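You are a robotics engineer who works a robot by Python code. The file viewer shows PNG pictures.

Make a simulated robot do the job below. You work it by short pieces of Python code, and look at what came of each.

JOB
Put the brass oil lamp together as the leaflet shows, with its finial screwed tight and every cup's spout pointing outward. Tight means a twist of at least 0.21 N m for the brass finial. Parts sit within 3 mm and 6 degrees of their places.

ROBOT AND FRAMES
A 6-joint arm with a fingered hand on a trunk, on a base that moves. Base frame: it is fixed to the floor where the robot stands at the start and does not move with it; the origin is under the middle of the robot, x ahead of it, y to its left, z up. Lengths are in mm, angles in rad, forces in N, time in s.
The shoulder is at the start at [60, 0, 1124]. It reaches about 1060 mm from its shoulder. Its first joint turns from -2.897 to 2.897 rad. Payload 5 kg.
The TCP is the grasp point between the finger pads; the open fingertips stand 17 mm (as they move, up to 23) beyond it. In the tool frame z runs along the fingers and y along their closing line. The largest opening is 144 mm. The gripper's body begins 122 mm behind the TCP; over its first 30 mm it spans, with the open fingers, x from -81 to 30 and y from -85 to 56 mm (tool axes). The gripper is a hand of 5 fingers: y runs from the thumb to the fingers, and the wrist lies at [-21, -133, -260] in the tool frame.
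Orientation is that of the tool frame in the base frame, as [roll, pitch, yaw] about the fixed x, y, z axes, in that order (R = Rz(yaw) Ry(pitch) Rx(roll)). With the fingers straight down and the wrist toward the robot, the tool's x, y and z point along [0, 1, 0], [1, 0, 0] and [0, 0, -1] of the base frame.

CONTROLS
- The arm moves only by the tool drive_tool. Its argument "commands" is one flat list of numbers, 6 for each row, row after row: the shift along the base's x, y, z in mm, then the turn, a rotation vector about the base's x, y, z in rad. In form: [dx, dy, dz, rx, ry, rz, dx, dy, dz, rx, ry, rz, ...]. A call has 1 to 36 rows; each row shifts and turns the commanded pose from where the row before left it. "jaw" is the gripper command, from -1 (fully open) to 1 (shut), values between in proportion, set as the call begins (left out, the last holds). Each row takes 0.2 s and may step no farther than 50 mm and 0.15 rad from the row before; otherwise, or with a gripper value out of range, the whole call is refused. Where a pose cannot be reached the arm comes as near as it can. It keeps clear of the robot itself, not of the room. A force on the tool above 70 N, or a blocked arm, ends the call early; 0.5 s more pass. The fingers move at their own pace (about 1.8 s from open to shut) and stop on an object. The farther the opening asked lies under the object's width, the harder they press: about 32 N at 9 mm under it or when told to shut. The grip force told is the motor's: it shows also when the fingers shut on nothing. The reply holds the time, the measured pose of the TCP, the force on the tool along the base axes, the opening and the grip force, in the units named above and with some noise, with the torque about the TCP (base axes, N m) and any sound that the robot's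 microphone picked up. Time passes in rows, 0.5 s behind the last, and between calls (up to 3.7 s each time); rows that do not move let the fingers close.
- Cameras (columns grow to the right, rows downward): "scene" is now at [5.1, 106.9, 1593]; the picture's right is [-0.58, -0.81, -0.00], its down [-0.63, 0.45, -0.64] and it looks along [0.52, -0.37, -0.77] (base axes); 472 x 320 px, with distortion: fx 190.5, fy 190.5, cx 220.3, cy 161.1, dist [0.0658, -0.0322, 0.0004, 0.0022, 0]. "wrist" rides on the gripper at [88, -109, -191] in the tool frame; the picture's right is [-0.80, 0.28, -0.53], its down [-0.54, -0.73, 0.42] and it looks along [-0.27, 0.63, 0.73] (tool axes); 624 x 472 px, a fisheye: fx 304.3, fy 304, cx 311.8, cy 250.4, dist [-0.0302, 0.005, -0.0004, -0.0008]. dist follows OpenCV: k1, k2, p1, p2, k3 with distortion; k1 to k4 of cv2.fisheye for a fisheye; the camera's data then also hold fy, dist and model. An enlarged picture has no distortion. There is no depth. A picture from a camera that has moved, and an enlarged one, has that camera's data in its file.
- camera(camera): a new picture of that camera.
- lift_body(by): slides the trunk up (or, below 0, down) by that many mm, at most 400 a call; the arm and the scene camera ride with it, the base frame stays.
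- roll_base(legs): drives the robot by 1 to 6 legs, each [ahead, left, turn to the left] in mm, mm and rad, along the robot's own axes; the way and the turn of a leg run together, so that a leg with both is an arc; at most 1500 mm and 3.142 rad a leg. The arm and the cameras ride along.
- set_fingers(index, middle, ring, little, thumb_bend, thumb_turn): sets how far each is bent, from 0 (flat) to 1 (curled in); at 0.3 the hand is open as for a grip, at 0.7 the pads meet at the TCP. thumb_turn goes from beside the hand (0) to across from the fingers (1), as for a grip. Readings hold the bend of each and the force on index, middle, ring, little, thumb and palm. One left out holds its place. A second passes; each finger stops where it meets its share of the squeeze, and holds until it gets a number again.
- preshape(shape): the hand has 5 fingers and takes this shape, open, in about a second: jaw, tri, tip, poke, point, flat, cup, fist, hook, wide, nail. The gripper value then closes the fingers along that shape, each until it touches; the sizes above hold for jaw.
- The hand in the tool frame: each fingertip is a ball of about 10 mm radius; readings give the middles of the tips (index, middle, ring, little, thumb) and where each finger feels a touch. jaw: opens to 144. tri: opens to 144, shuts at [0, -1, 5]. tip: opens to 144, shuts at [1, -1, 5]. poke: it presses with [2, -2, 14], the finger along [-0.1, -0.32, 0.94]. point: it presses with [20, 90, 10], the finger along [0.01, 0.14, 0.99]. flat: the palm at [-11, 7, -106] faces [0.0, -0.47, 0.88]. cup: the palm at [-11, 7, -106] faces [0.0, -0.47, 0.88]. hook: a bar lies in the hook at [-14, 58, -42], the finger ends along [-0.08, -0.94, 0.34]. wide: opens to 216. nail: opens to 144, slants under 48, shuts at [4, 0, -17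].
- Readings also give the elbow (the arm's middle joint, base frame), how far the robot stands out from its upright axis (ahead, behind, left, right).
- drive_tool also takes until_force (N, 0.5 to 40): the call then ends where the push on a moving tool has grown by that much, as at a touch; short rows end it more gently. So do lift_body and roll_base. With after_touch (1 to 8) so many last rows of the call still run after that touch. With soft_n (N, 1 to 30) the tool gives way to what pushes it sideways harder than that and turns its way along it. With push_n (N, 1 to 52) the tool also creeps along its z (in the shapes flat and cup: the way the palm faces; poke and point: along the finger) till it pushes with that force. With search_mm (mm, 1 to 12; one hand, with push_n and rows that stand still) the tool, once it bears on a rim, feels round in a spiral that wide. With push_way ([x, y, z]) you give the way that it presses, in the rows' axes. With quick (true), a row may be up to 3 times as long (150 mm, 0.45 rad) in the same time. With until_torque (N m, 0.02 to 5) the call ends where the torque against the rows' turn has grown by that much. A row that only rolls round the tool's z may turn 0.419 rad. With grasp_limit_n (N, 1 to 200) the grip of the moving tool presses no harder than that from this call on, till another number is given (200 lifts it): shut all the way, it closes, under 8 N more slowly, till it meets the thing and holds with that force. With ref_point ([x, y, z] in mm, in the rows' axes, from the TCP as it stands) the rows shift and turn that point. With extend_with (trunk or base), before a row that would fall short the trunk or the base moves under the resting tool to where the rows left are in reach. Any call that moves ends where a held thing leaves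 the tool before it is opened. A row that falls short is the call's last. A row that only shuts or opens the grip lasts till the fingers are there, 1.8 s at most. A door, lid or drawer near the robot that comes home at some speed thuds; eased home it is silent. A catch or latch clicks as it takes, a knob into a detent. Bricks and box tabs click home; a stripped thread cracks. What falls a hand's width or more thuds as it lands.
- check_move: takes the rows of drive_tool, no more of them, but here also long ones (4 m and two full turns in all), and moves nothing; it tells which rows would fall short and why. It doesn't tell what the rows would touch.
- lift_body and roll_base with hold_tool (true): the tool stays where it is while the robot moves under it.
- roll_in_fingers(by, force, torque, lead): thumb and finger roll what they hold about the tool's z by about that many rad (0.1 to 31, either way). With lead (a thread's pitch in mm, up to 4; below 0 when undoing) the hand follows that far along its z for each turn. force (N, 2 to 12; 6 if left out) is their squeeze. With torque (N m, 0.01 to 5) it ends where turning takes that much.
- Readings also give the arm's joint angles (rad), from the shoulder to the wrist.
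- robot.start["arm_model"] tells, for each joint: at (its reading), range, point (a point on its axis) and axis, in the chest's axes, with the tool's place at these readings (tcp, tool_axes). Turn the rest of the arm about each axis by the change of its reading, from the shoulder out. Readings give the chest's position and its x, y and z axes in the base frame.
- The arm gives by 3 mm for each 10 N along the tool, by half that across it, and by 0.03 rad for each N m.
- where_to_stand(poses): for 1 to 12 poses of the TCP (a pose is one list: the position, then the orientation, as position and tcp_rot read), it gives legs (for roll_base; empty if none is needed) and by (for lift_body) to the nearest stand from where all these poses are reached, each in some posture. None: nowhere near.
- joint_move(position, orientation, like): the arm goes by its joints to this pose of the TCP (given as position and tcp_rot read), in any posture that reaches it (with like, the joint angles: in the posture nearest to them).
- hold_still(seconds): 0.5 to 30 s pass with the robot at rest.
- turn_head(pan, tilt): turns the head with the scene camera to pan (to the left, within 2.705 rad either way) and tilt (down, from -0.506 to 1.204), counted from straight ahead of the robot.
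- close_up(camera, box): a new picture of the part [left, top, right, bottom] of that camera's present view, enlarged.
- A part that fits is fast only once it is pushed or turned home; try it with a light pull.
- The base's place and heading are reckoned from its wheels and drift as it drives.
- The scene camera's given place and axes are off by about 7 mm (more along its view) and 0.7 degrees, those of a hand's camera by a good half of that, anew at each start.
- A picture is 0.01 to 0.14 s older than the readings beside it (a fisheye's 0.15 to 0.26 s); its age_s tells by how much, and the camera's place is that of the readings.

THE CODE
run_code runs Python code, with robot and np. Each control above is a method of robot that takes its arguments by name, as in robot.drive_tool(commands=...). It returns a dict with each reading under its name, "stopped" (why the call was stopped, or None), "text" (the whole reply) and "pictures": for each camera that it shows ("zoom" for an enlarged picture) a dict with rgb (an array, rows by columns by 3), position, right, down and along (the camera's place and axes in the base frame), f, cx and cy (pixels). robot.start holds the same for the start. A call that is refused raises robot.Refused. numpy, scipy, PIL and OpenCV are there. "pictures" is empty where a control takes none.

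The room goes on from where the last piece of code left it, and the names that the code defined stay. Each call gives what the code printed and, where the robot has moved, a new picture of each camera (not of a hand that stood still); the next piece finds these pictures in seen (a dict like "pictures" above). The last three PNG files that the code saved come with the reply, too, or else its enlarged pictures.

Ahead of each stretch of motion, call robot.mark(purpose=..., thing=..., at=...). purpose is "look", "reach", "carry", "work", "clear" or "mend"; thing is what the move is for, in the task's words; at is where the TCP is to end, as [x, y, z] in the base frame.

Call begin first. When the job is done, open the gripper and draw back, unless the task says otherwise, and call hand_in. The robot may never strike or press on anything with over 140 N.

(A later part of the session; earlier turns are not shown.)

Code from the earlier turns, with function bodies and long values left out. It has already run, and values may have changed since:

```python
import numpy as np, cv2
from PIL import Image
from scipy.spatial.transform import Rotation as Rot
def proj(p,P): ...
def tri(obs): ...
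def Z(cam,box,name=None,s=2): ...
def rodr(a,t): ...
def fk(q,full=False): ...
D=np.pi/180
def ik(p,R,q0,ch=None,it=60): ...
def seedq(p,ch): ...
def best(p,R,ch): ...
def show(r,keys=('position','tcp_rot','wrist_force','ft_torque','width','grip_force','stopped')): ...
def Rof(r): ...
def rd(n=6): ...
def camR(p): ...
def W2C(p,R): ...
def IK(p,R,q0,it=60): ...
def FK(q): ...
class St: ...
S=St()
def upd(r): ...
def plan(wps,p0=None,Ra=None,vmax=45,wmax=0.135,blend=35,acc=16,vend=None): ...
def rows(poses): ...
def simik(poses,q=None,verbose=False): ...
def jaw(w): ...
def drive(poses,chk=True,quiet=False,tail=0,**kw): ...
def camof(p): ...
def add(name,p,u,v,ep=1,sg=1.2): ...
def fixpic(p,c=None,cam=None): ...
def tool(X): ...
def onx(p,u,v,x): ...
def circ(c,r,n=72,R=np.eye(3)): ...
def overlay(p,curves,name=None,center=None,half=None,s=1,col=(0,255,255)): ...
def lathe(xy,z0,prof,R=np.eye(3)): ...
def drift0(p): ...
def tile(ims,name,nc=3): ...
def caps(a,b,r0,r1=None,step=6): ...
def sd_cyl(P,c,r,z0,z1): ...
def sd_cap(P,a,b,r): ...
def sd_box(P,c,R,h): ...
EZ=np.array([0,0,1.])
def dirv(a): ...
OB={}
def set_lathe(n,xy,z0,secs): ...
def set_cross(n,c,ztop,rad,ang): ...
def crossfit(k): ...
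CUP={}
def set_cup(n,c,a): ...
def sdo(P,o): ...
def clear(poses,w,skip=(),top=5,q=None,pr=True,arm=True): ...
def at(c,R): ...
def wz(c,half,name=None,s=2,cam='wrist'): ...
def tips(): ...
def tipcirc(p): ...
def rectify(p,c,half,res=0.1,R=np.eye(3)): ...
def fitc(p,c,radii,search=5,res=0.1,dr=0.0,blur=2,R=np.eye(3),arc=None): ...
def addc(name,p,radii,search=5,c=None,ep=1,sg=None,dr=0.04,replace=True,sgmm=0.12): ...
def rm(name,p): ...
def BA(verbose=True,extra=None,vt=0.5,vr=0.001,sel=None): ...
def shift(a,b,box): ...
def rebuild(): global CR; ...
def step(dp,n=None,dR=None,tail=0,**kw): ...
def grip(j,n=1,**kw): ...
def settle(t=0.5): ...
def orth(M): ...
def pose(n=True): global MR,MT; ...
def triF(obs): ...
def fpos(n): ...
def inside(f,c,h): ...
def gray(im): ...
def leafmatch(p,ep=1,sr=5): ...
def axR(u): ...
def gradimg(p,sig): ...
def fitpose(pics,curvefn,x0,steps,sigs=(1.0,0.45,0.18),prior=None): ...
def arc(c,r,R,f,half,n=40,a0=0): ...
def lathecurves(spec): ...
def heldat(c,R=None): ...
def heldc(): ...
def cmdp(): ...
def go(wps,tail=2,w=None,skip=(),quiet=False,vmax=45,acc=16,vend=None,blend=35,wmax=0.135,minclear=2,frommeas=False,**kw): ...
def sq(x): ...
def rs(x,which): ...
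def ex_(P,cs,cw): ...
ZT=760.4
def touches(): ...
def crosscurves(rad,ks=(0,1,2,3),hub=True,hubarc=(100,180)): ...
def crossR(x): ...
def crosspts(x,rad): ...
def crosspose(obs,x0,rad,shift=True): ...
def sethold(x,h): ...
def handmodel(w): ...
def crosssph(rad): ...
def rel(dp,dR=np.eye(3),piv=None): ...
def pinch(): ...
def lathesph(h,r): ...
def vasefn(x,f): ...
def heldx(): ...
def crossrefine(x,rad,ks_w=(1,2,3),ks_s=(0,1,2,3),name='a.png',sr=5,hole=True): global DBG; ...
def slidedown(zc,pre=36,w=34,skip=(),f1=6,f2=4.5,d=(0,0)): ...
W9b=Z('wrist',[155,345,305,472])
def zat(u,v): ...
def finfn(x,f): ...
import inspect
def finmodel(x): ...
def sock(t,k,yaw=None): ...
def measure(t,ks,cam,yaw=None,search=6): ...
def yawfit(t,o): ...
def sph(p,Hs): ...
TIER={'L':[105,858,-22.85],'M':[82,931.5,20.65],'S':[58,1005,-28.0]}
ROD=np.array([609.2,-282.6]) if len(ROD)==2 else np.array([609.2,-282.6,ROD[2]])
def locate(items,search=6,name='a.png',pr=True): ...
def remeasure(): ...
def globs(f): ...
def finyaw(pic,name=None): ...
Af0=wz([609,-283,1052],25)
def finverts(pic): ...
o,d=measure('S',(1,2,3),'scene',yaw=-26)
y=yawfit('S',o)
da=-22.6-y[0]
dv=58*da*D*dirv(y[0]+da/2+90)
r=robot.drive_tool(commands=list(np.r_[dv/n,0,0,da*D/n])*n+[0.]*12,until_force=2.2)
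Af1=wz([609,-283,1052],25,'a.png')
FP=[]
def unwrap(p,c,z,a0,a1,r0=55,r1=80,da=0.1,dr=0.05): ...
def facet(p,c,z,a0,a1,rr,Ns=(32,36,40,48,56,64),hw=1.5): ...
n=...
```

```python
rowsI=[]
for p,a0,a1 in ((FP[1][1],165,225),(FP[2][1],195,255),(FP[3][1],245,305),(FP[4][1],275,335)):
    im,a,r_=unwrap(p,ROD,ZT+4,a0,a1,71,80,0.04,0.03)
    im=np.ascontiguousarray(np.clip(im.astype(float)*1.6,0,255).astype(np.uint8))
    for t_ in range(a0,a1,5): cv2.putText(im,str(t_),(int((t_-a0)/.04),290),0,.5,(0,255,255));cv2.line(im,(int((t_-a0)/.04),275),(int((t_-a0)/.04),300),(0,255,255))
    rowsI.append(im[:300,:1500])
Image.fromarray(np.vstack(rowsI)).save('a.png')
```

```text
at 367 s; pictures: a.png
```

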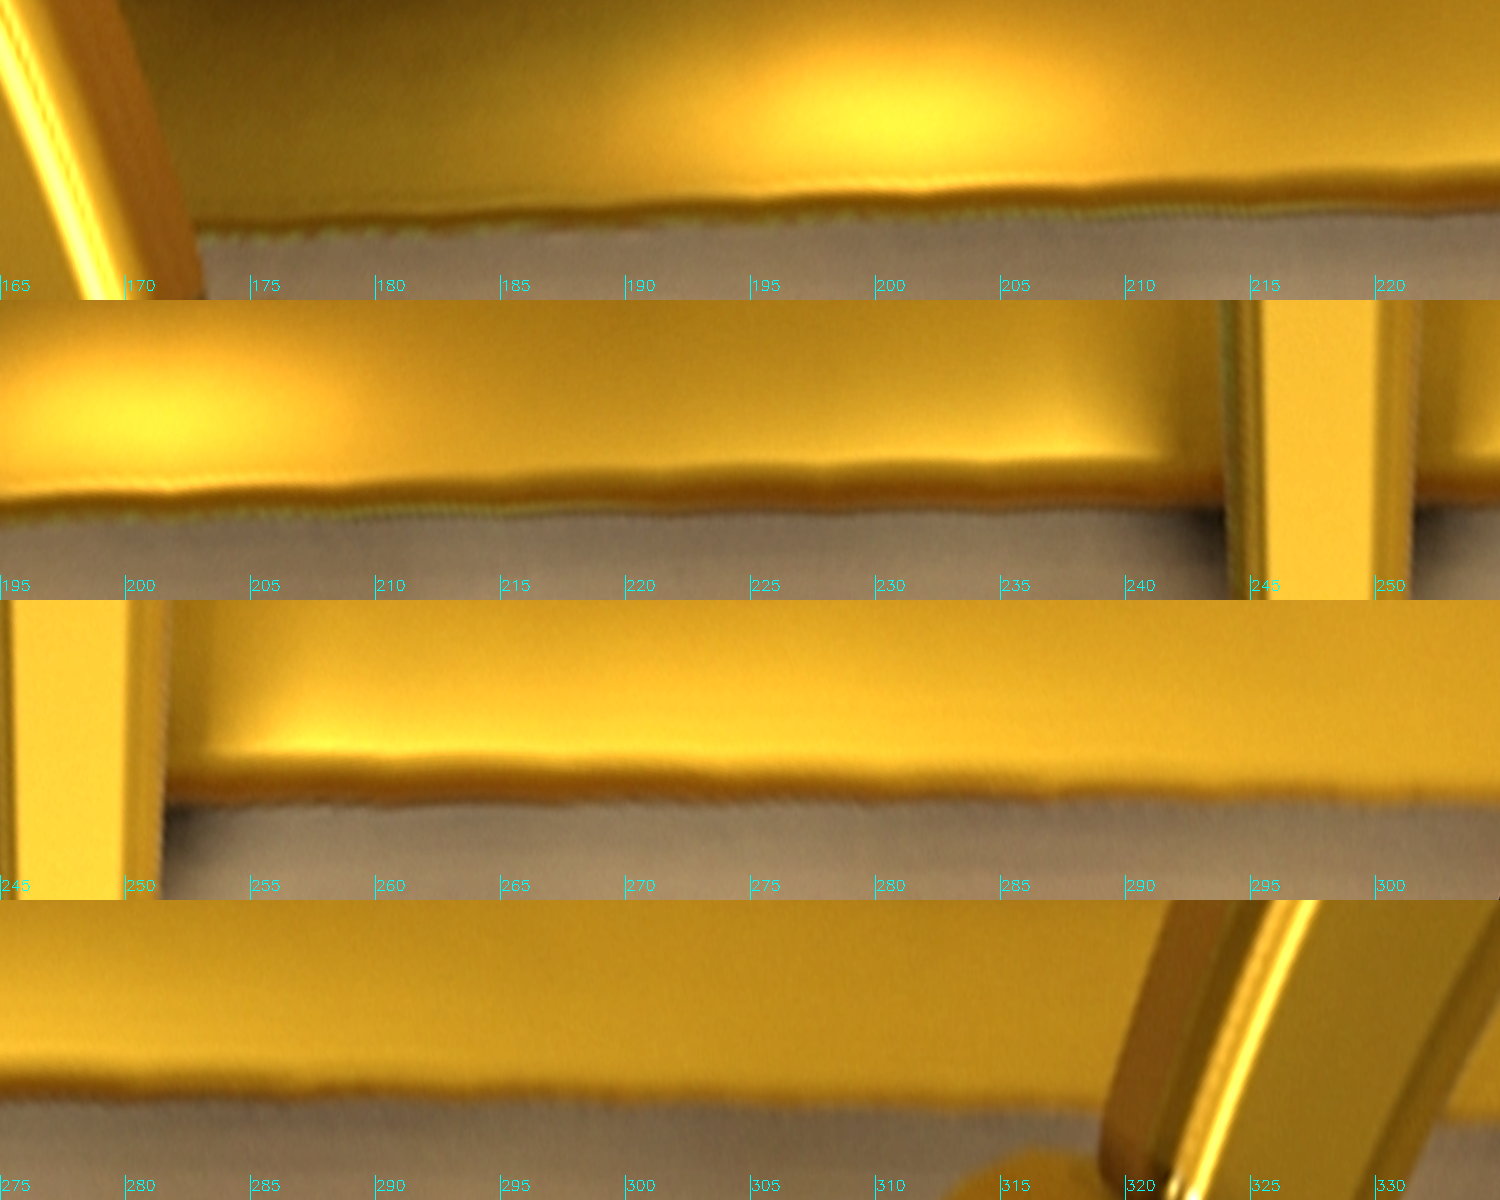

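```python
robot.mark(purpose='clear',thing='small cross',at=list(S.p))
r=robot.drive_tool(commands=[0.]*18,jaw=jaw(34));upd(r);print(r['width'],r['finger forces'],r['wrist_force'])
pose();S.sum=np.zeros(3);S.offs=[S.p.copy()];S.Rc=S.R.copy()
TIER['S'][2]=-27;remeasure()
Af2=wz([609,-283,1052],25);print(finverts(Af2))
def footyaw(name='a.png'):
    o=fixpic(robot.camera(camera='wrist')['pictures']['wrist'])['position'];az=np.degrees(np.arctan2(o[1]-ROD[1],o[0]-ROD[0]))%360
    p=wz([*(ROD[:2]+62*dirv(az)[:2]),ZT+5],52);a0=int(az/5)*5-30;a1=a0+60
    im,a,r_=unwrap(p,ROD,ZT+9,a0,a1,70,79,0.04,0.03)
    im=np.ascontiguousarray(np.clip(im.astype(float)*1.5,0,255).astype(np.uint8))
    for t_ in range(a0,a1,5): cv2.putText(im,str(t_),(int((t_-a0)/.04),290),0,.5,(0,255,255));cv2.line(im,(int((t_-a0)/.04),275),(int((t_-a0)/.04),300),(0,255,255))
    Image.fromarray(im).save(name);print('cam az',az);return p
footyaw();
```

```text
34.0 [0.1, 0.0, 0.0, 0.0, 0.0, 0.0] [-0.1, -0.5, -0.3]
L (np.float64(-22.46), array([ 609. , -282.6]), np.float64(0.18))
M (np.float64(21.2), array([ 609.2, -283.1]), np.float64(0.07))
S (np.float64(-26.91), array([ 609.5, -283.1]), np.float64(0.18))
[(np.float64(16.68), [-1.33, 0.23, 0.26, 15.12]), (np.float64(16.67), [-1.34, 0.22, -0.04, 15.12]), (np.float64(17.58), [-1.59, 0.4, -0.19, 15.02]), (np.float64(16.68), [-1.32, 0.26, 30.06, 15.14])]
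cam az 246.79551865987804
at 369 s; pictures: scene, wrist, a.png
```

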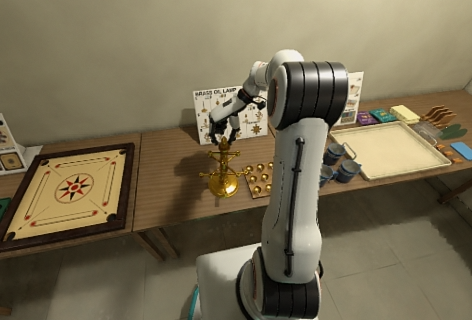

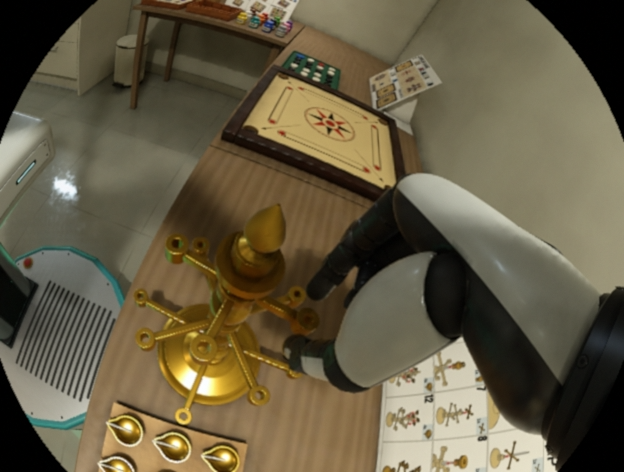

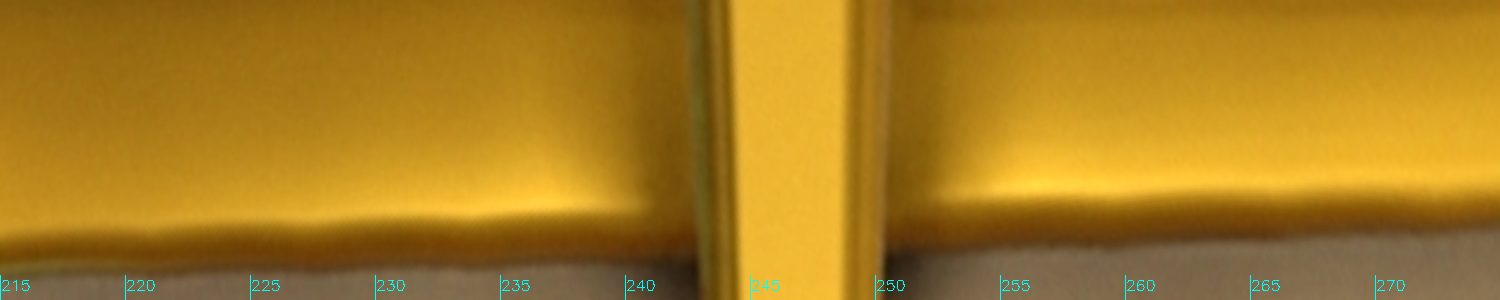

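```python
for n in ('W7C','W8C','W8C1','W9a','W9b','W10'):
    p=globals()[n];print(n,round(p['f']),np.round(p['position']),np.round(p['along'],2))
tile([cv2.resize(globals()[n]['rgb'],(620,620),interpolation=cv2.INTER_AREA) for n in ('W7C','W8C','W8C1','W9a','W9b','W10')],'a.png',3);
print({k:np.round(v,1).tolist() for k,v in CUP.items()})
```

```text
W7C 1987 [ 492. -271. 1292.] [ 0.61 -0.2  -0.76]
W8C 1388 [ 504. -246. 1142.] [ 0.62 -0.18 -0.76]
W8C1 2174 [ 504. -246. 1142.] [ 0.62 -0.18 -0.76]
W9a 607 [ 549. -596. 1026.] [ 0.63 -0.11 -0.77]
W9b 1699 [ 549. -596. 1026.] [ 0.63 -0.11 -0.77]
W10 685 [ 653. -471. 1023.] [ 0.69  0.06 -0.72]
{(0, 0): [494.8, -406.9, 792.9], (0, 1): [479.5, -464.9, 792.9], (0, 2): [464.2, -522.9, 792.9], (0, 3): [448.9, -580.9, 792.9], (1, 0): [556.2, -423.1, 792.9], (1, 1): [540.9, -481.1, 792.9], (1, 2): [525.6, -539.1, 792.9], (1, 3): [510.3, -597.1, 792.9], (2, 0): [617.6, -439.3, 792.9], (2, 1): [602.3, -497.3, 792.9], (2, 2): [587.0, -555.3, 792.9], (2, 3): [571.6, -613.3, 792.9]}
at 369 s; pictures: a.png
```

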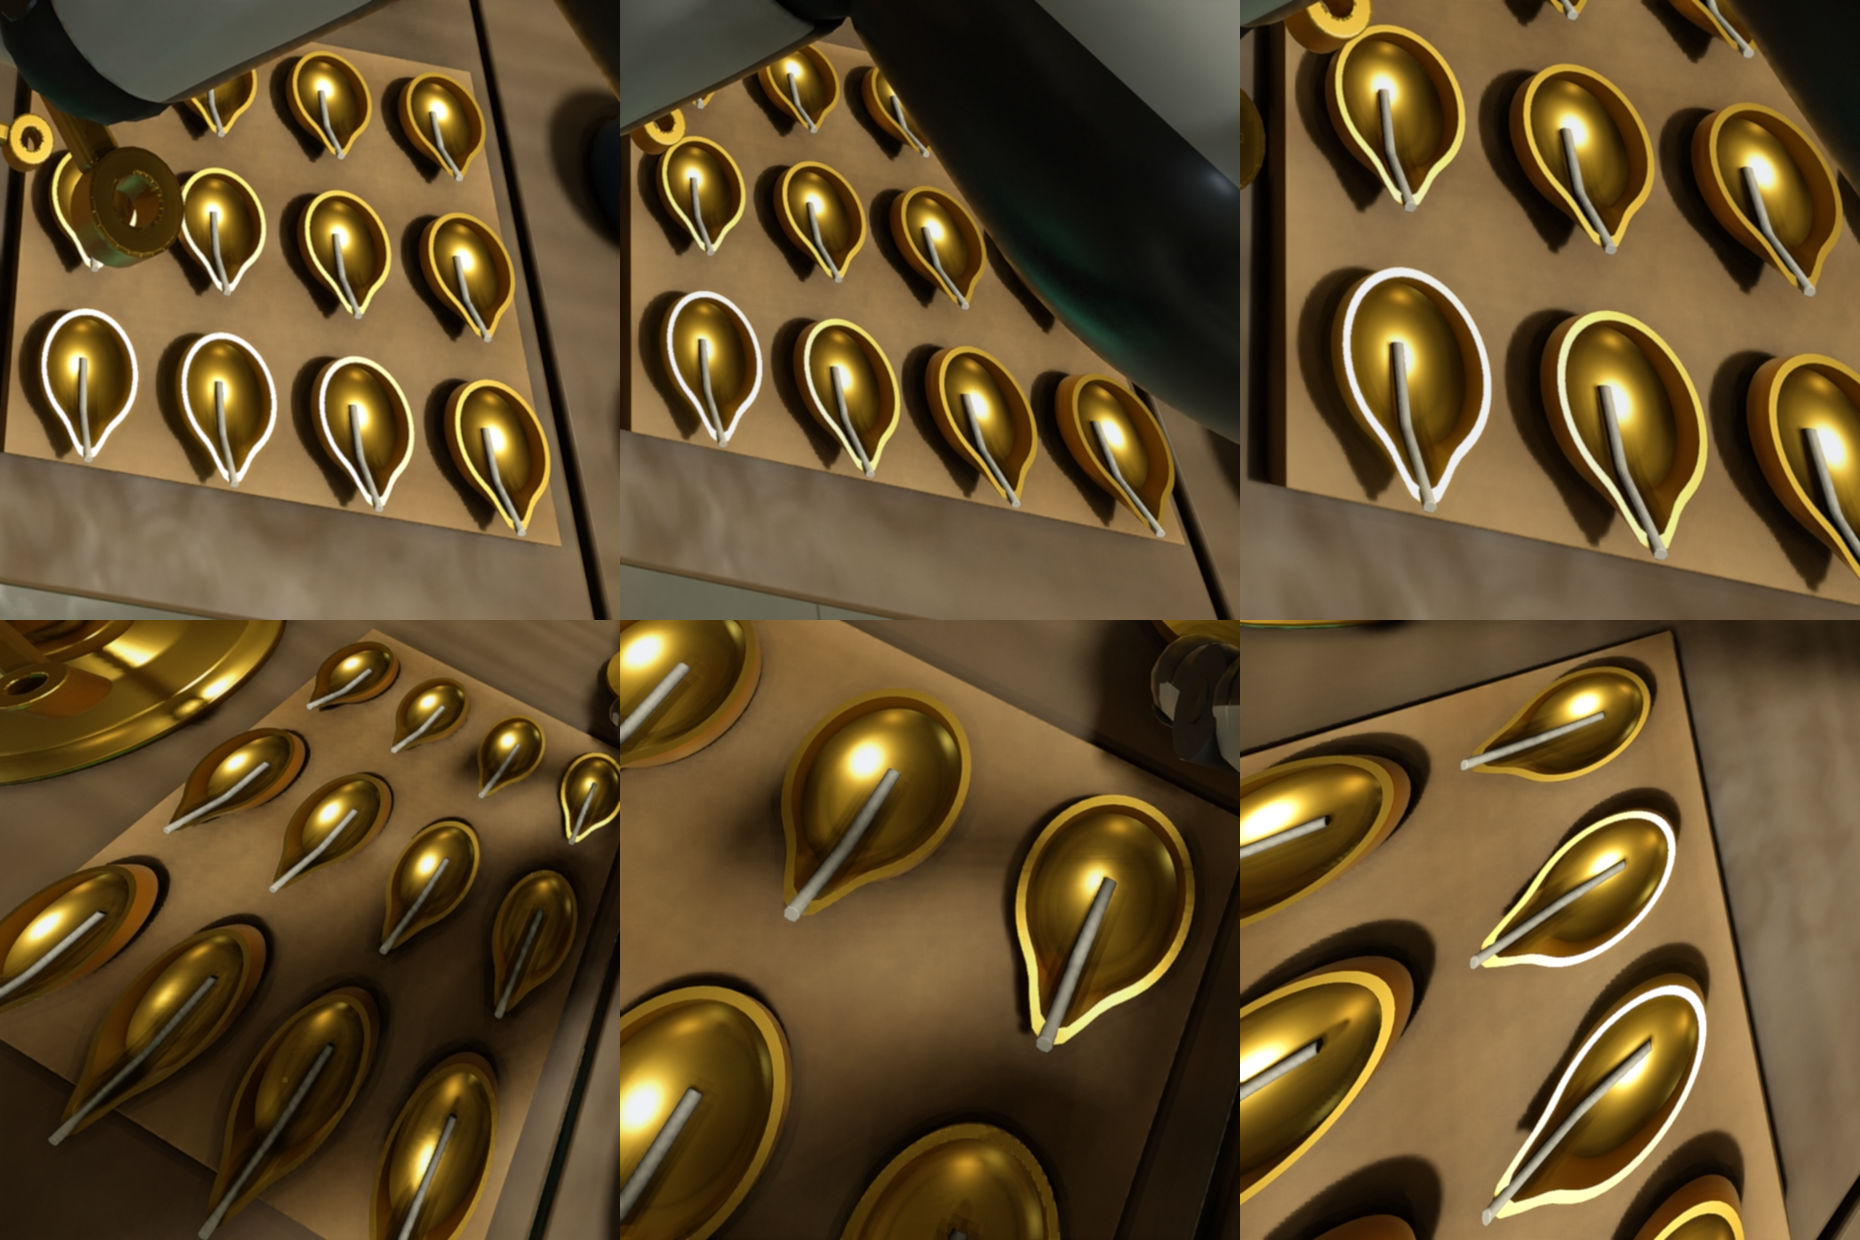

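```python
pw=robot.camera(camera='wrist')['pictures']['wrist']
Image.fromarray(cv2.resize(pw['rgb'][330:472,370:520],(900,852),interpolation=cv2.INTER_CUBIC)).save('a.png')
L1=Z('wrist',[385,360,470,472],'b.png',2)
ims=[]
for n,ij in (('W9b',(2,3)),('W10',(2,2)),('W8C1',(0,0)),('W8C1',(1,1)),('W7C',(0,1)),('W7C',(2,3))):
    ims.append(cv2.resize(rectify(globals()[n],np.r_[CUP[ij][:2],792],36,0.12,rodr(EZ,165.2*D)),(600,600)))
tile(ims,'c.png',3);
```

```text
at 369 s; pictures: a.png, b.png, c.png
```

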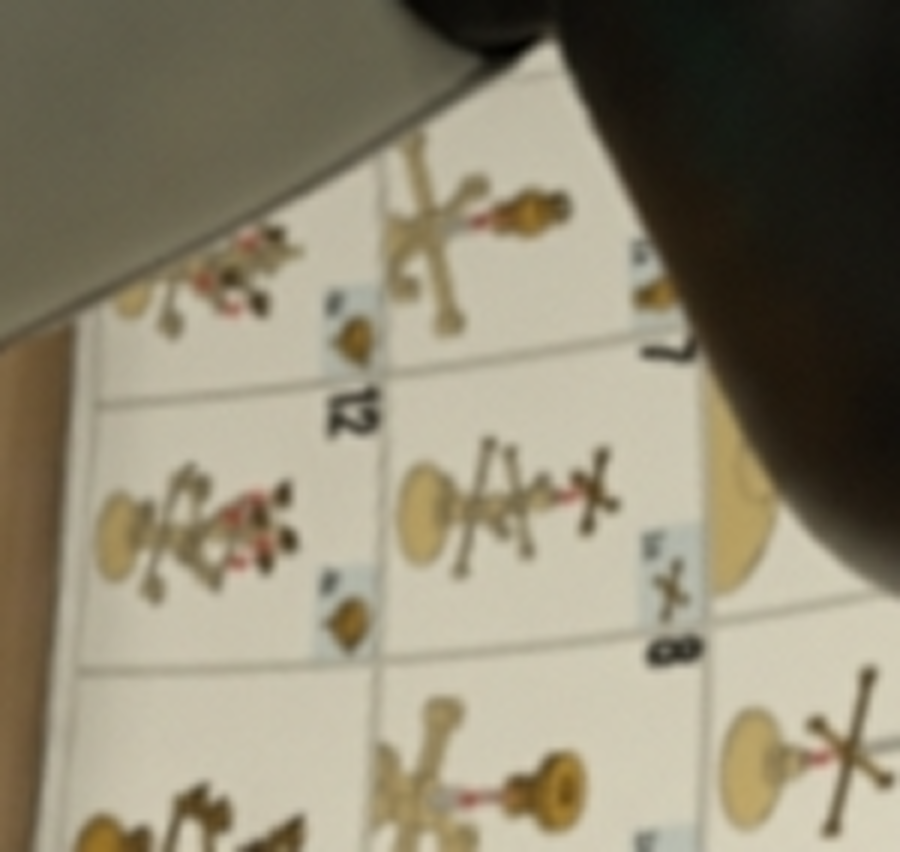

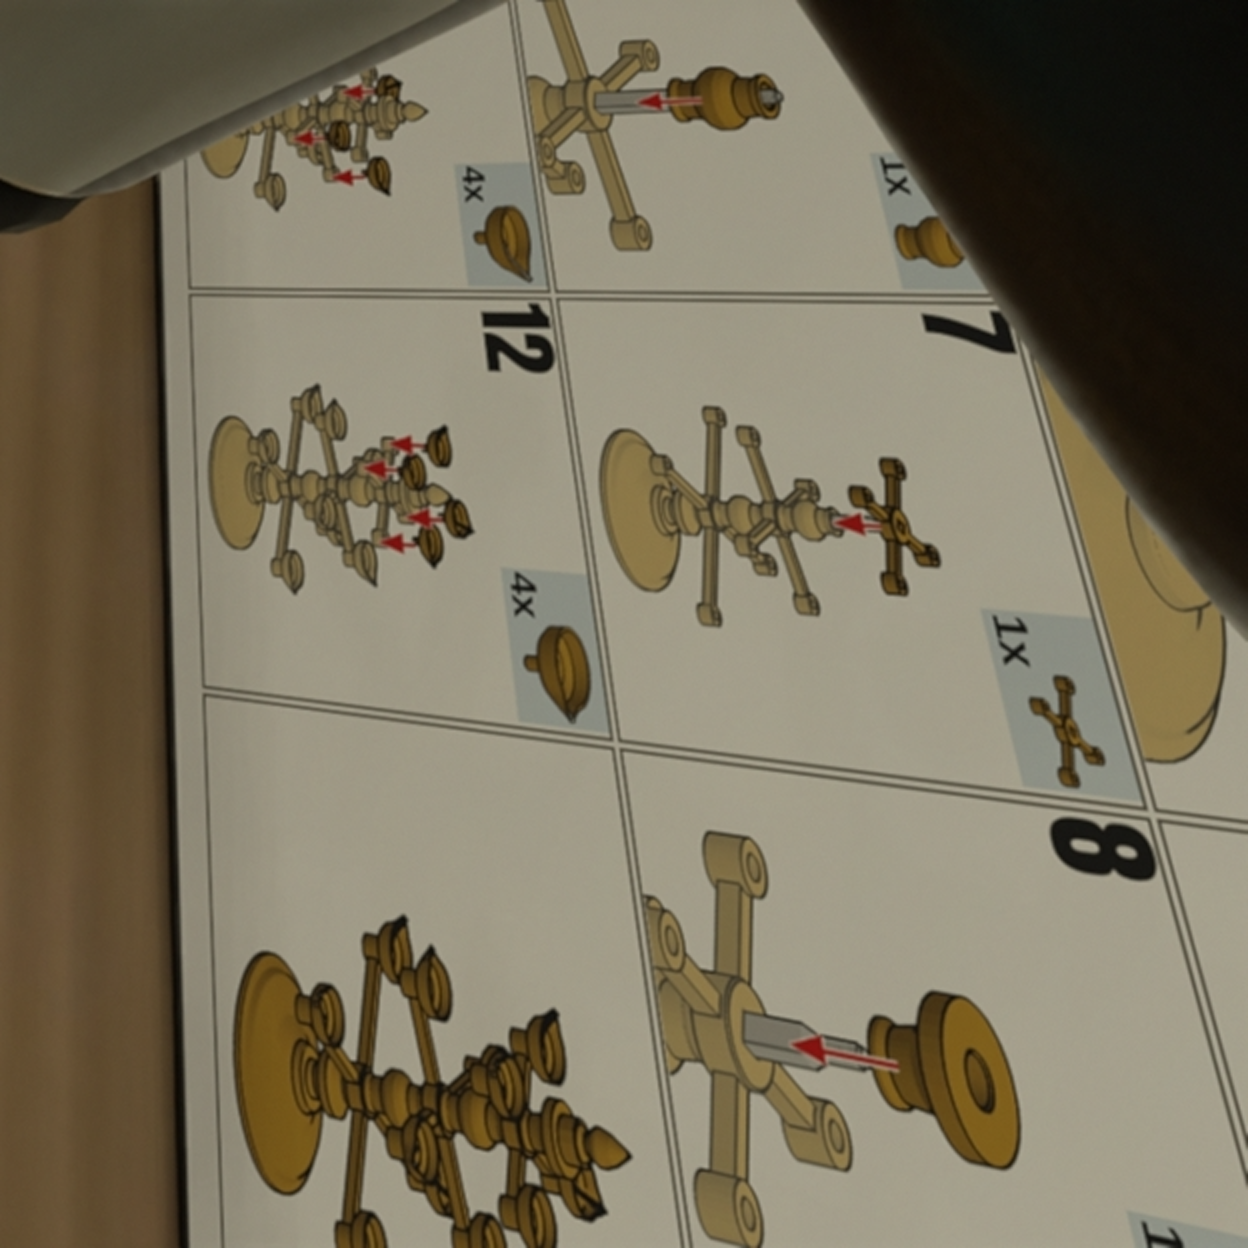

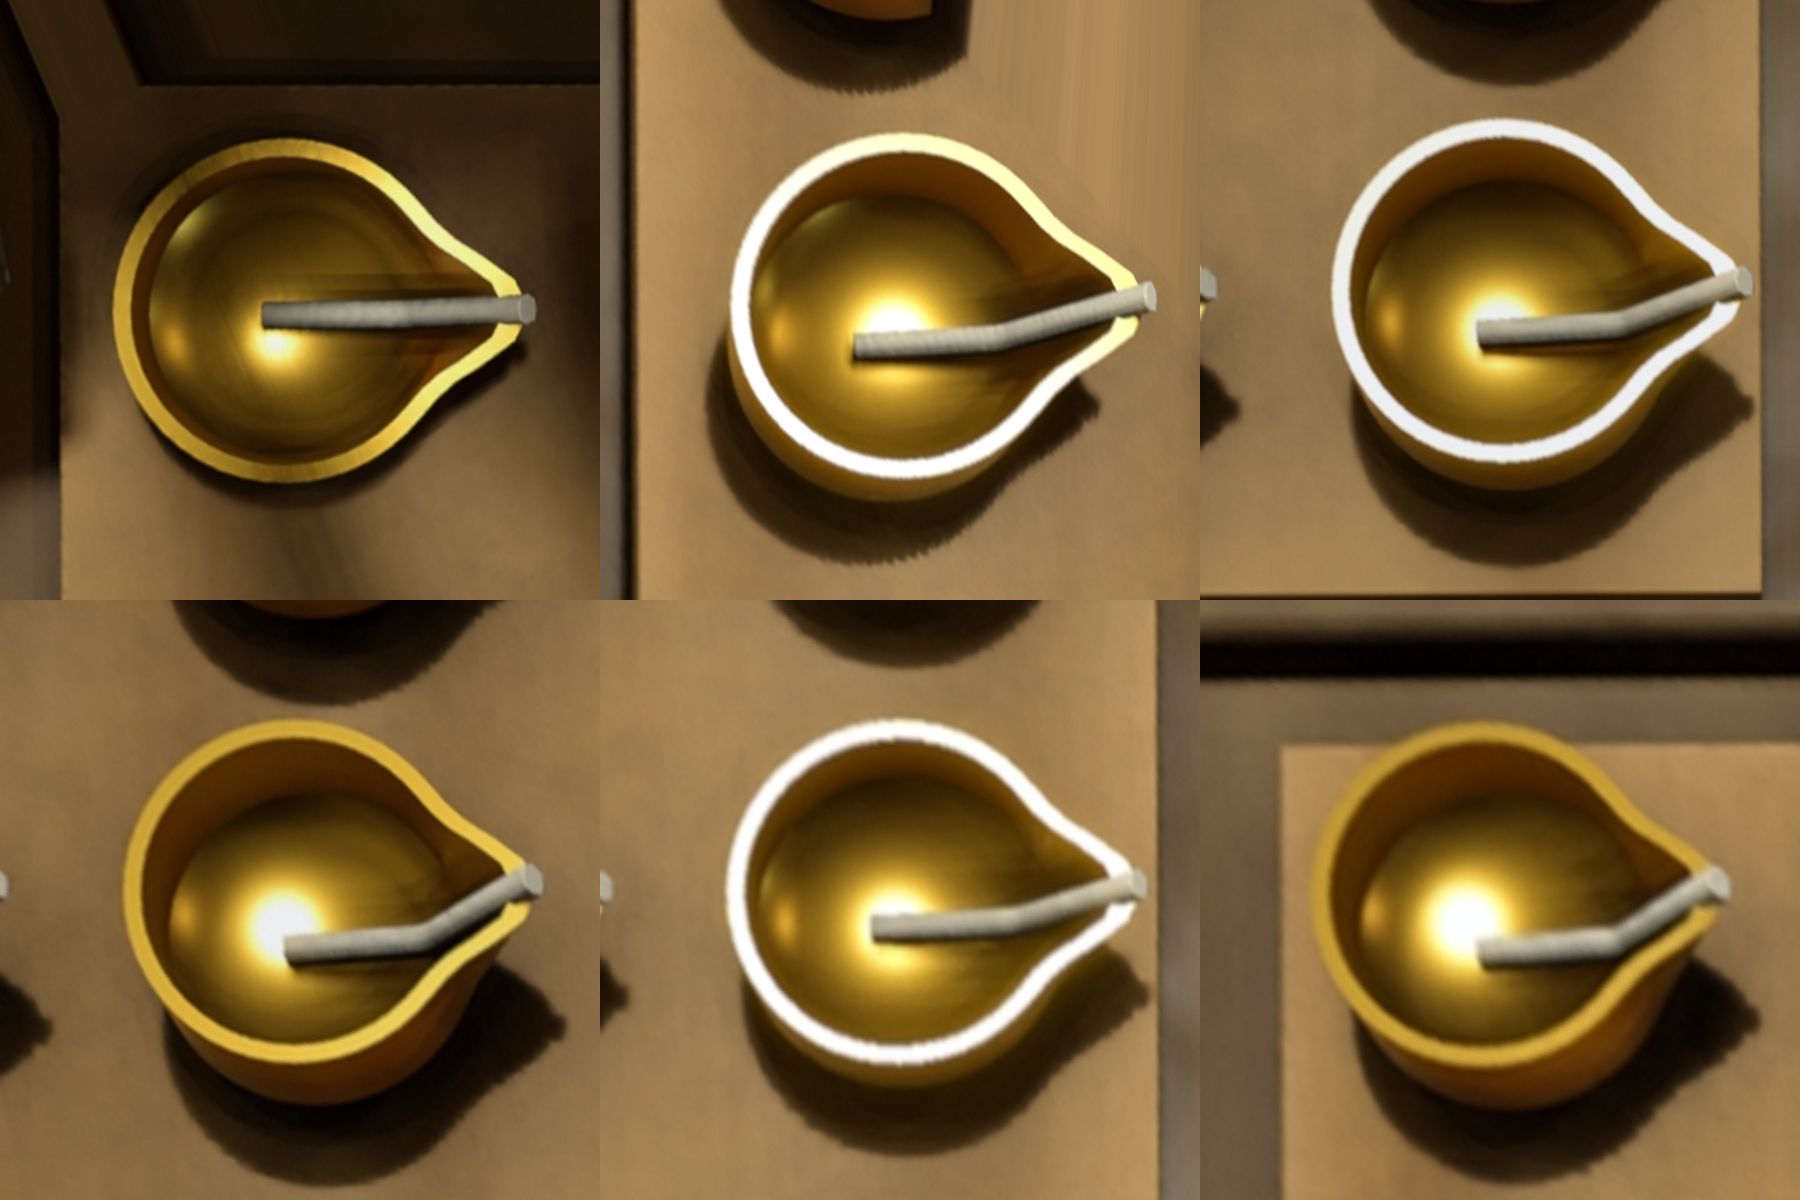

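```python
L2=Z('wrist',[416,420,440,446],None,2)
Image.fromarray(np.rot90(L2['rgb']).copy()).save('b.png')
c0,_,k0=fitc(W9b,np.r_[CUP[2,3][:2],792],[20.6,18.4],5,dr=.02,arc=(215,475));print(c0,k0)
im,a_,r_=unwrap(W9b,c0,792,165.2-180,165.2+180,15,32,0.25,0.025)
im=np.ascontiguousarray(im)
for rr in range(16,32,2): cv2.line(im,(0,int((rr-15)/.025)),(15,int((rr-15)/.025)),(0,255,255));cv2.putText(im,str(rr),(18,int((rr-15)/.025)+4),0,.45,(0,255,255))
for t_ in range(-60,61,10): cv2.line(im,(int((t_+180)/.25),660),(int((t_+180)/.25),680),(0,255,255));cv2.putText(im,str(t_),(int((t_+180)/.25)-10,655),0,.4,(0,255,255))
Image.fromarray(im).save('a.png')
```

```text
[ 573.7  -612.53  792.  ] 1.0062499999999999
at 369 s; pictures: b.png, a.png
```

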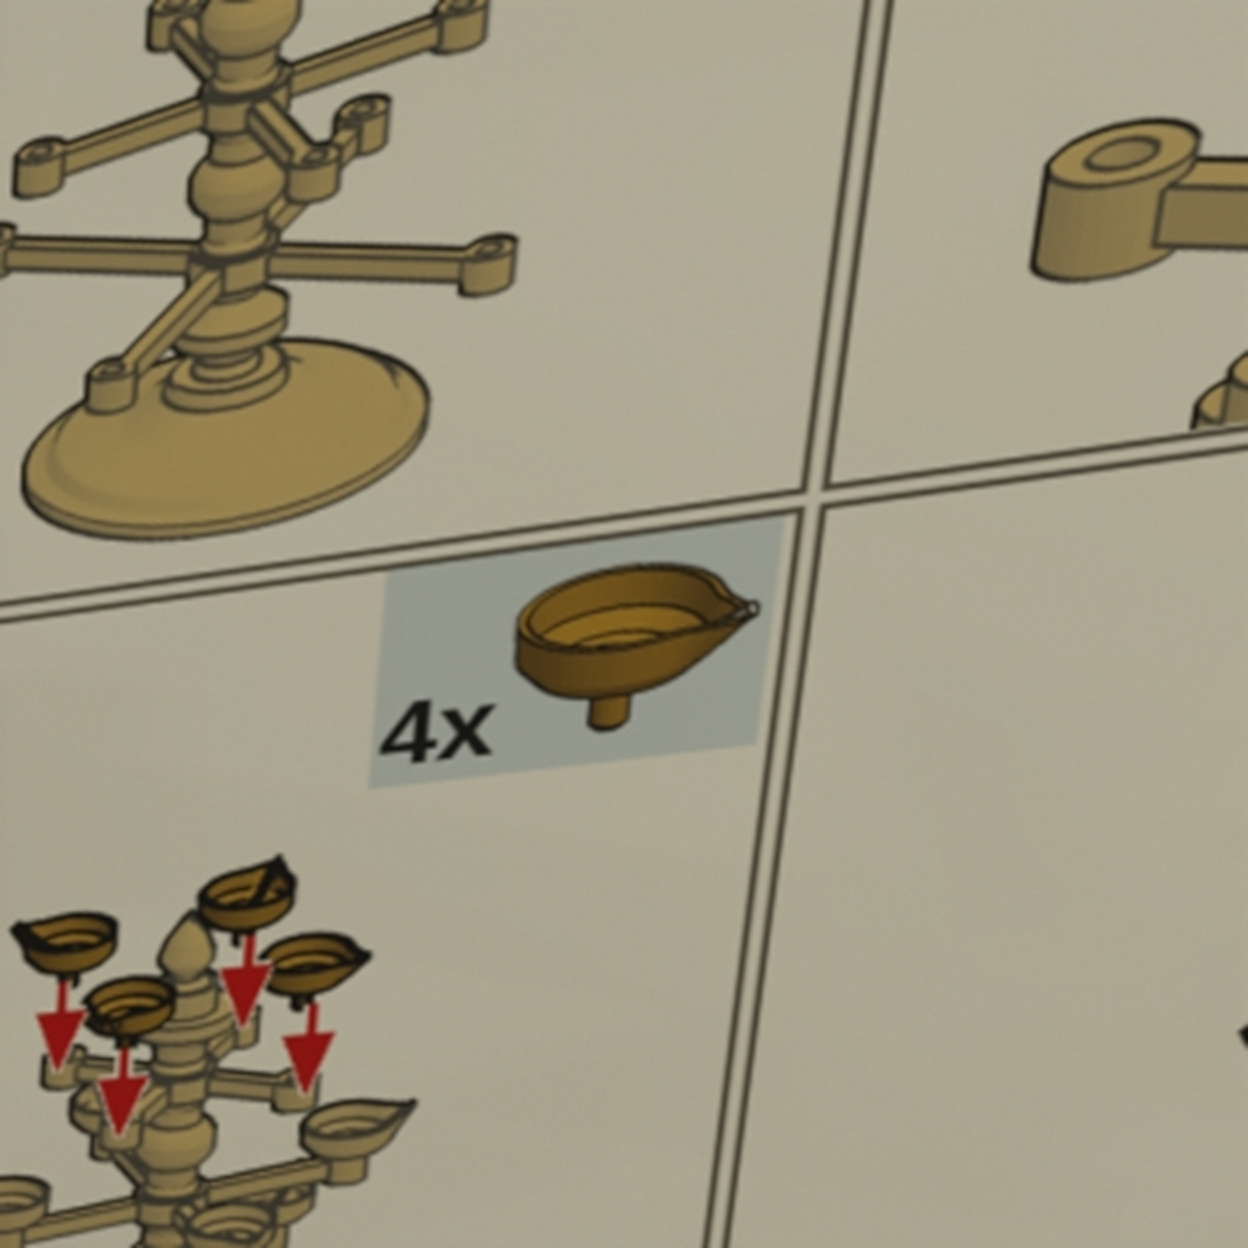

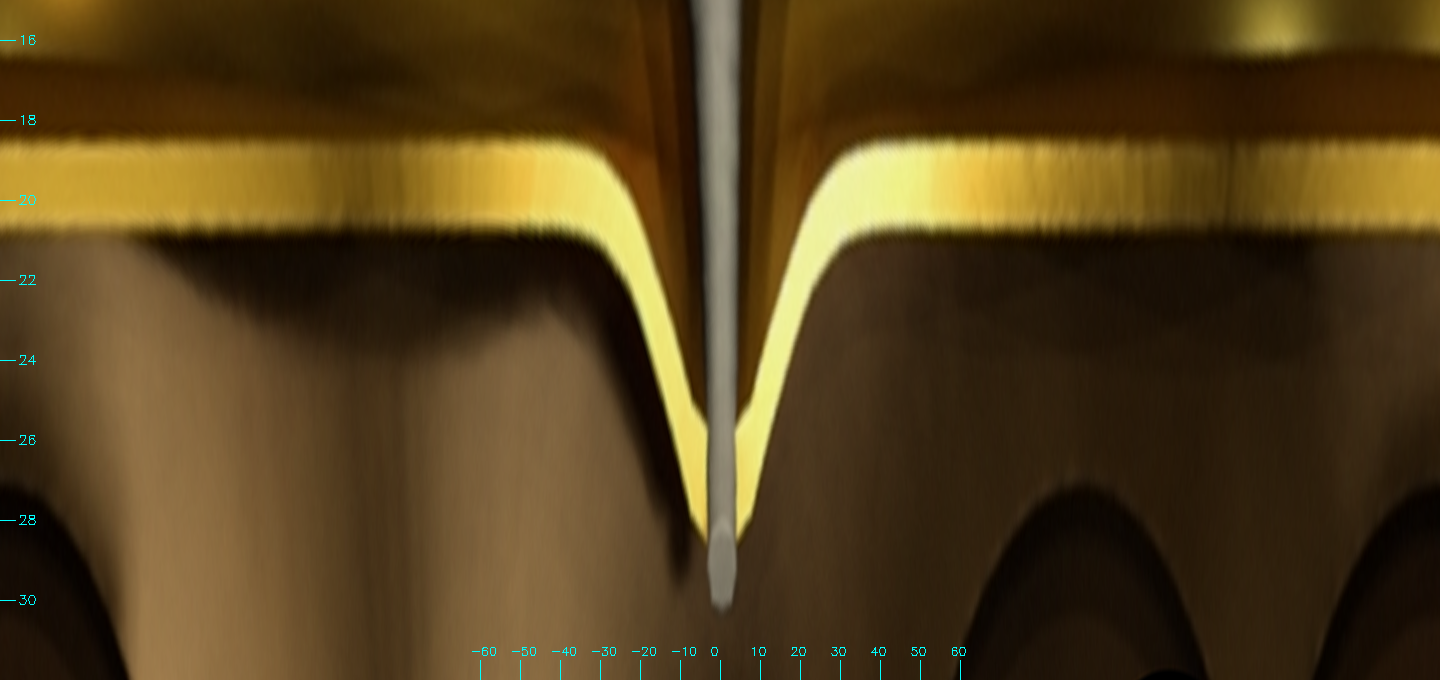

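```python
PH=np.r_[np.linspace(8,40,12),np.linspace(44,316,60),np.linspace(320,352,12)]
def rimpts(inner=False):
    w_=np.exp(-(((PH+180)%360-180)/17.7)**2);r_=(18.5+7.9*w_) if inner else (20.75+8.25*w_)
    return np.c_[r_*np.cos(PH*D),r_*np.sin(PH*D),ZSP*w_]
ZSP=0.0
def cupR(x): return Rot.from_rotvec([x[4]*D,x[5]*D,0]).as_matrix()@rodr(EZ,x[3]*D)
def cupcurves(x):
    Rc=cupR(x);return [x[:3]+rimpts(False)@Rc.T,x[:3]+rimpts(True)@Rc.T]
def fitcup(pics,x0,free=(0,1,3),sigs=(1.2,.5,.2),mask=None):
    x0=np.array(x0,float);free=list(free);st=np.array([1,1,1,2,2,2.])[free]
    def fn(y,f):
        x=x0.copy();x[free]=y;cv=cupcurves(x)
        if mask is None: return cv
        out=[]
        for c_,m in zip(cv,mask):
            idx=np.where(m)[0]
            out+=[c_[s] for s in np.split(idx,np.where(np.diff(idx)>1)[0]+1) if len(s)>2]
        return out
    y,s=fitpose(pics,fn,x0[free],st,sigs);x=x0.copy();x[free]=y;return x,s
views={'W7C':[(0,0),(0,1),(0,2),(0,3),(1,1),(1,2),(1,3),(2,2),(2,3)],'W8C':[(0,0),(0,1),(0,2),(0,3),(1,0),(1,1),(1,2),(2,1)],'W9a':[(0,1),(0,2),(0,3),(1,0),(1,1),(1,2),(1,3),(2,0),(2,1),(2,2)],'W9b':[(2,2),(2,3)],'W10':[(2,1),(2,2),(2,3)],'W':[(0,0),(1,0),(2,0),(1,1),(2,1),(2,2)]}
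CO={}
for n,ijs in views.items():
    p=globals()[n];out=[]
    for ij in ijs:
        Xc,_,_=fitc(p,np.r_[CUP[ij][:2],792],[20.75,18.5],4,res=.2,arc=(215,475))
        x,s=fitcup([p],[*Xc,165.2,0,0],sigs=(.5,.25));CO.setdefault(ij,[]).append((n,x));out.append((ij,(x[:2]-CUP[ij][:2]).round(1).tolist(),round(x[3],1)))
    print(n,out)
for ij,v in sorted(CO.items()):
    if len(v)>1: print(ij,tri([(fixpic(globals()[n]),*proj(fixpic(globals()[n]),x[:3])[0]) for n,x in v]))
```

```text
W7C [((0, 0), [-0.2, -0.6], np.float64(165.6)), ((0, 1), [-0.1, -0.9], np.float64(165.3)), ((0, 2), [0.1, -1.1], np.float64(165.5)), ((0, 3), [0.3, -1.4], np.float64(165.4)), ((1, 1), [0.7, -0.7], np.float64(165.8)), ((1, 2), [0.9, -1.0], np.float64(165.3)), ((1, 3), [1.1, -1.3], np.float64(165.4)), ((2, 2), [1.7, -0.9], np.float64(165.3)), ((2, 3), [1.9, -1.2], np.float64(165.1))]
W8C [((0, 0), [-0.6, -0.9], np.float64(165.5)), ((0, 1), [-0.4, -1.1], np.float64(165.4)), ((0, 2), [-0.2, -1.5], np.float64(164.9)), ((0, 3), [-0.0, -1.8], np.float64(165.0)), ((1, 0), [0.2, -0.8], np.float64(165.3)), ((1, 1), [0.4, -1.1], np.float64(165.4)), ((1, 2), [0.6, -1.4], np.float64(165.1)), ((2, 1), [1.4, -1.0], np.float64(165.6))]
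W9a [((0, 1), [4.0, -3.8], np.float64(170.3)), ((0, 2), [0.2, 1.4], np.float64(165.5)), ((0, 3), [0.2, 1.0], np.float64(164.5)), ((1, 0), [1.1, 2.4], np.float64(165.2)), ((1, 1), [1.2, 1.8], np.float64(164.9)), ((1, 2), [1.2, 1.4], np.float64(165.4)), ((1, 3), [1.3, 1.0], np.float64(165.8)), ((2, 0), [-0.7, -4.7], np.float64(160.6)), ((2, 1), [2.1, 1.8], np.float64(165.5)), ((2, 2), [2.1, 1.4], np.float64(165.2))]
W9b [((2, 2), [2.0, 1.2], np.float64(165.4)), ((2, 3), [2.1, 0.8], np.float64(165.2))]
W10 [((2, 1), [-0.3, 1.3], np.float64(165.5)), ((2, 2), [-0.2, 0.8], np.float64(165.5)), ((2, 3), [-0.1, 0.3], np.float64(167.7))]
W [((0, 0), [-1.0, 0.3], np.float64(165.4)), ((1, 0), [-0.1, 0.4], np.float64(165.3)), ((2, 0), [0.7, 0.4], np.float64(165.1)), ((1, 1), [0.0, 0.0], np.float64(165.2)), ((2, 1), [0.9, 0.1], np.float64(165.5)), ((2, 2), [1.0, -0.3], np.float64(165.1))]
(0, 0) (array([ 494.23, -407.41,  791.6 ]), [0.41, 0.45, 0.74])
(0, 1) (array([ 480.22, -467.18,  788.77]), [0.88, 1.55, 2.31])
(0, 2) (array([ 464.66, -522.41,  794.53]), [0.32, 0.4, 0.63])
(0, 3) (array([ 449.61, -580.28,  794.57]), [0.42, 0.36, 0.61])
(1, 0) (array([ 556.4 , -422.33,  794.03]), [0.54, 0.89, 0.73])
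(1, 1) (array([ 541.33, -480.51,  794.06]), [0.39, 0.34, 0.85, 0.81])
(1, 2) (array([ 526.43, -538.48,  794.55]), [0.25, 0.43, 0.58])
(1, 3) (array([ 511.64, -596.25,  795.06]), [0.41, 0.41])
(2, 0) (array([ 618.96, -440.95,  787.35]), [0.72, 0.72])
(2, 1) (array([ 602.98, -496.14,  794.48]), [0.32, 0.94, 0.61, 0.49])
(2, 2) (array([ 588.08, -554.24,  794.52]), [0.48, 0.62, 0.6, 0.86, 0.68])
(2, 3) (array([ 572.99, -611.91,  795.18]), [0.38, 0.57, 0.85])
at 369 s; pictures: none, as the robot has not moved
```

```python
def rimpts(inner=False):
    w_=np.exp(-(((PH+180)%360-180)/17.7)**2);r_=0.992*((18.5+7.9*w_) if inner else (20.75+8.25*w_))
    return np.c_[r_*np.cos(PH*D),r_*np.sin(PH*D),ZSP*w_]
ZRIM=794.0;CYAW=165.3;BOWL=19.5;PEG=12.0;GD=3.5;CUPFIX=True
def set_cup(n,c,a):
    c=np.array(c,float)
    OB[n]=[('cyl',c[:2].copy(),20.6,c[2]-11,c[2]),('cyl',c[:2].copy(),14,c[2]-BOWL,c[2]-11),('cap',c+dirv(a)*16-[0,0,3],c+dirv(a)*27-[0,0,1],3.5),('cap',c+dirv(a)*12-[0,0,6],c+dirv(a)*19-[0,0,6],6.5),('cap',c+dirv(a)*24,c+dirv(a)*29+[0,0,2.5],1.8)]
for (i,j) in list(CUP):
    CUP[i,j]=np.r_[np.array([541.3,-480.8])+(i-1)*64*dirv(CYAW-180)[:2]+(1-j)*60*dirv(CYAW-90)[:2],ZRIM];set_cup('cup%d%d'%(i,j),CUP[i,j],CYAW)
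print(CUP[0,0],CUP[2,3])
OB0={k:v for k,v in OB.items()}
print(list(OB));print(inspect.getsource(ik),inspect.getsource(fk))
```

```text
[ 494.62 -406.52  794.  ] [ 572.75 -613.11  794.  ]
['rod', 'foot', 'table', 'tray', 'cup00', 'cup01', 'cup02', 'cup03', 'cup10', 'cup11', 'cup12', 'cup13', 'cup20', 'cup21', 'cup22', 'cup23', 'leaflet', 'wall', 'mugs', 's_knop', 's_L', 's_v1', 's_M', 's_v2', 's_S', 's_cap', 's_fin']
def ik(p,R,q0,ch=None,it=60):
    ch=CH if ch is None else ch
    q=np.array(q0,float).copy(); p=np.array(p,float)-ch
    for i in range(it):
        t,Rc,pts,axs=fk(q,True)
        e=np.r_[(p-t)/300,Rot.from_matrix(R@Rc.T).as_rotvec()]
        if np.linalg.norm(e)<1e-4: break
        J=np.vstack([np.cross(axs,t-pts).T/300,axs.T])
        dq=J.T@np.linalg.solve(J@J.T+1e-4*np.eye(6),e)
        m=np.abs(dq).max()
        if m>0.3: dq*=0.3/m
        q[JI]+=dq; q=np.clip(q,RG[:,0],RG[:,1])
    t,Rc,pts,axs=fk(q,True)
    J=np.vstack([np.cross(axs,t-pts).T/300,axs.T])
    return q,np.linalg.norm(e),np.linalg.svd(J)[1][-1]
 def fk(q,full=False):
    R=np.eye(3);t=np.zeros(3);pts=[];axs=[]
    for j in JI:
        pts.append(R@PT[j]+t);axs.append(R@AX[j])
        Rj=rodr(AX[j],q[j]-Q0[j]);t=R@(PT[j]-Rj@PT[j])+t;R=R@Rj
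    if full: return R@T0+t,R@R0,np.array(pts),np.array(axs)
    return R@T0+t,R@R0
at 369 s; pictures: none, as the robot has not moved
```

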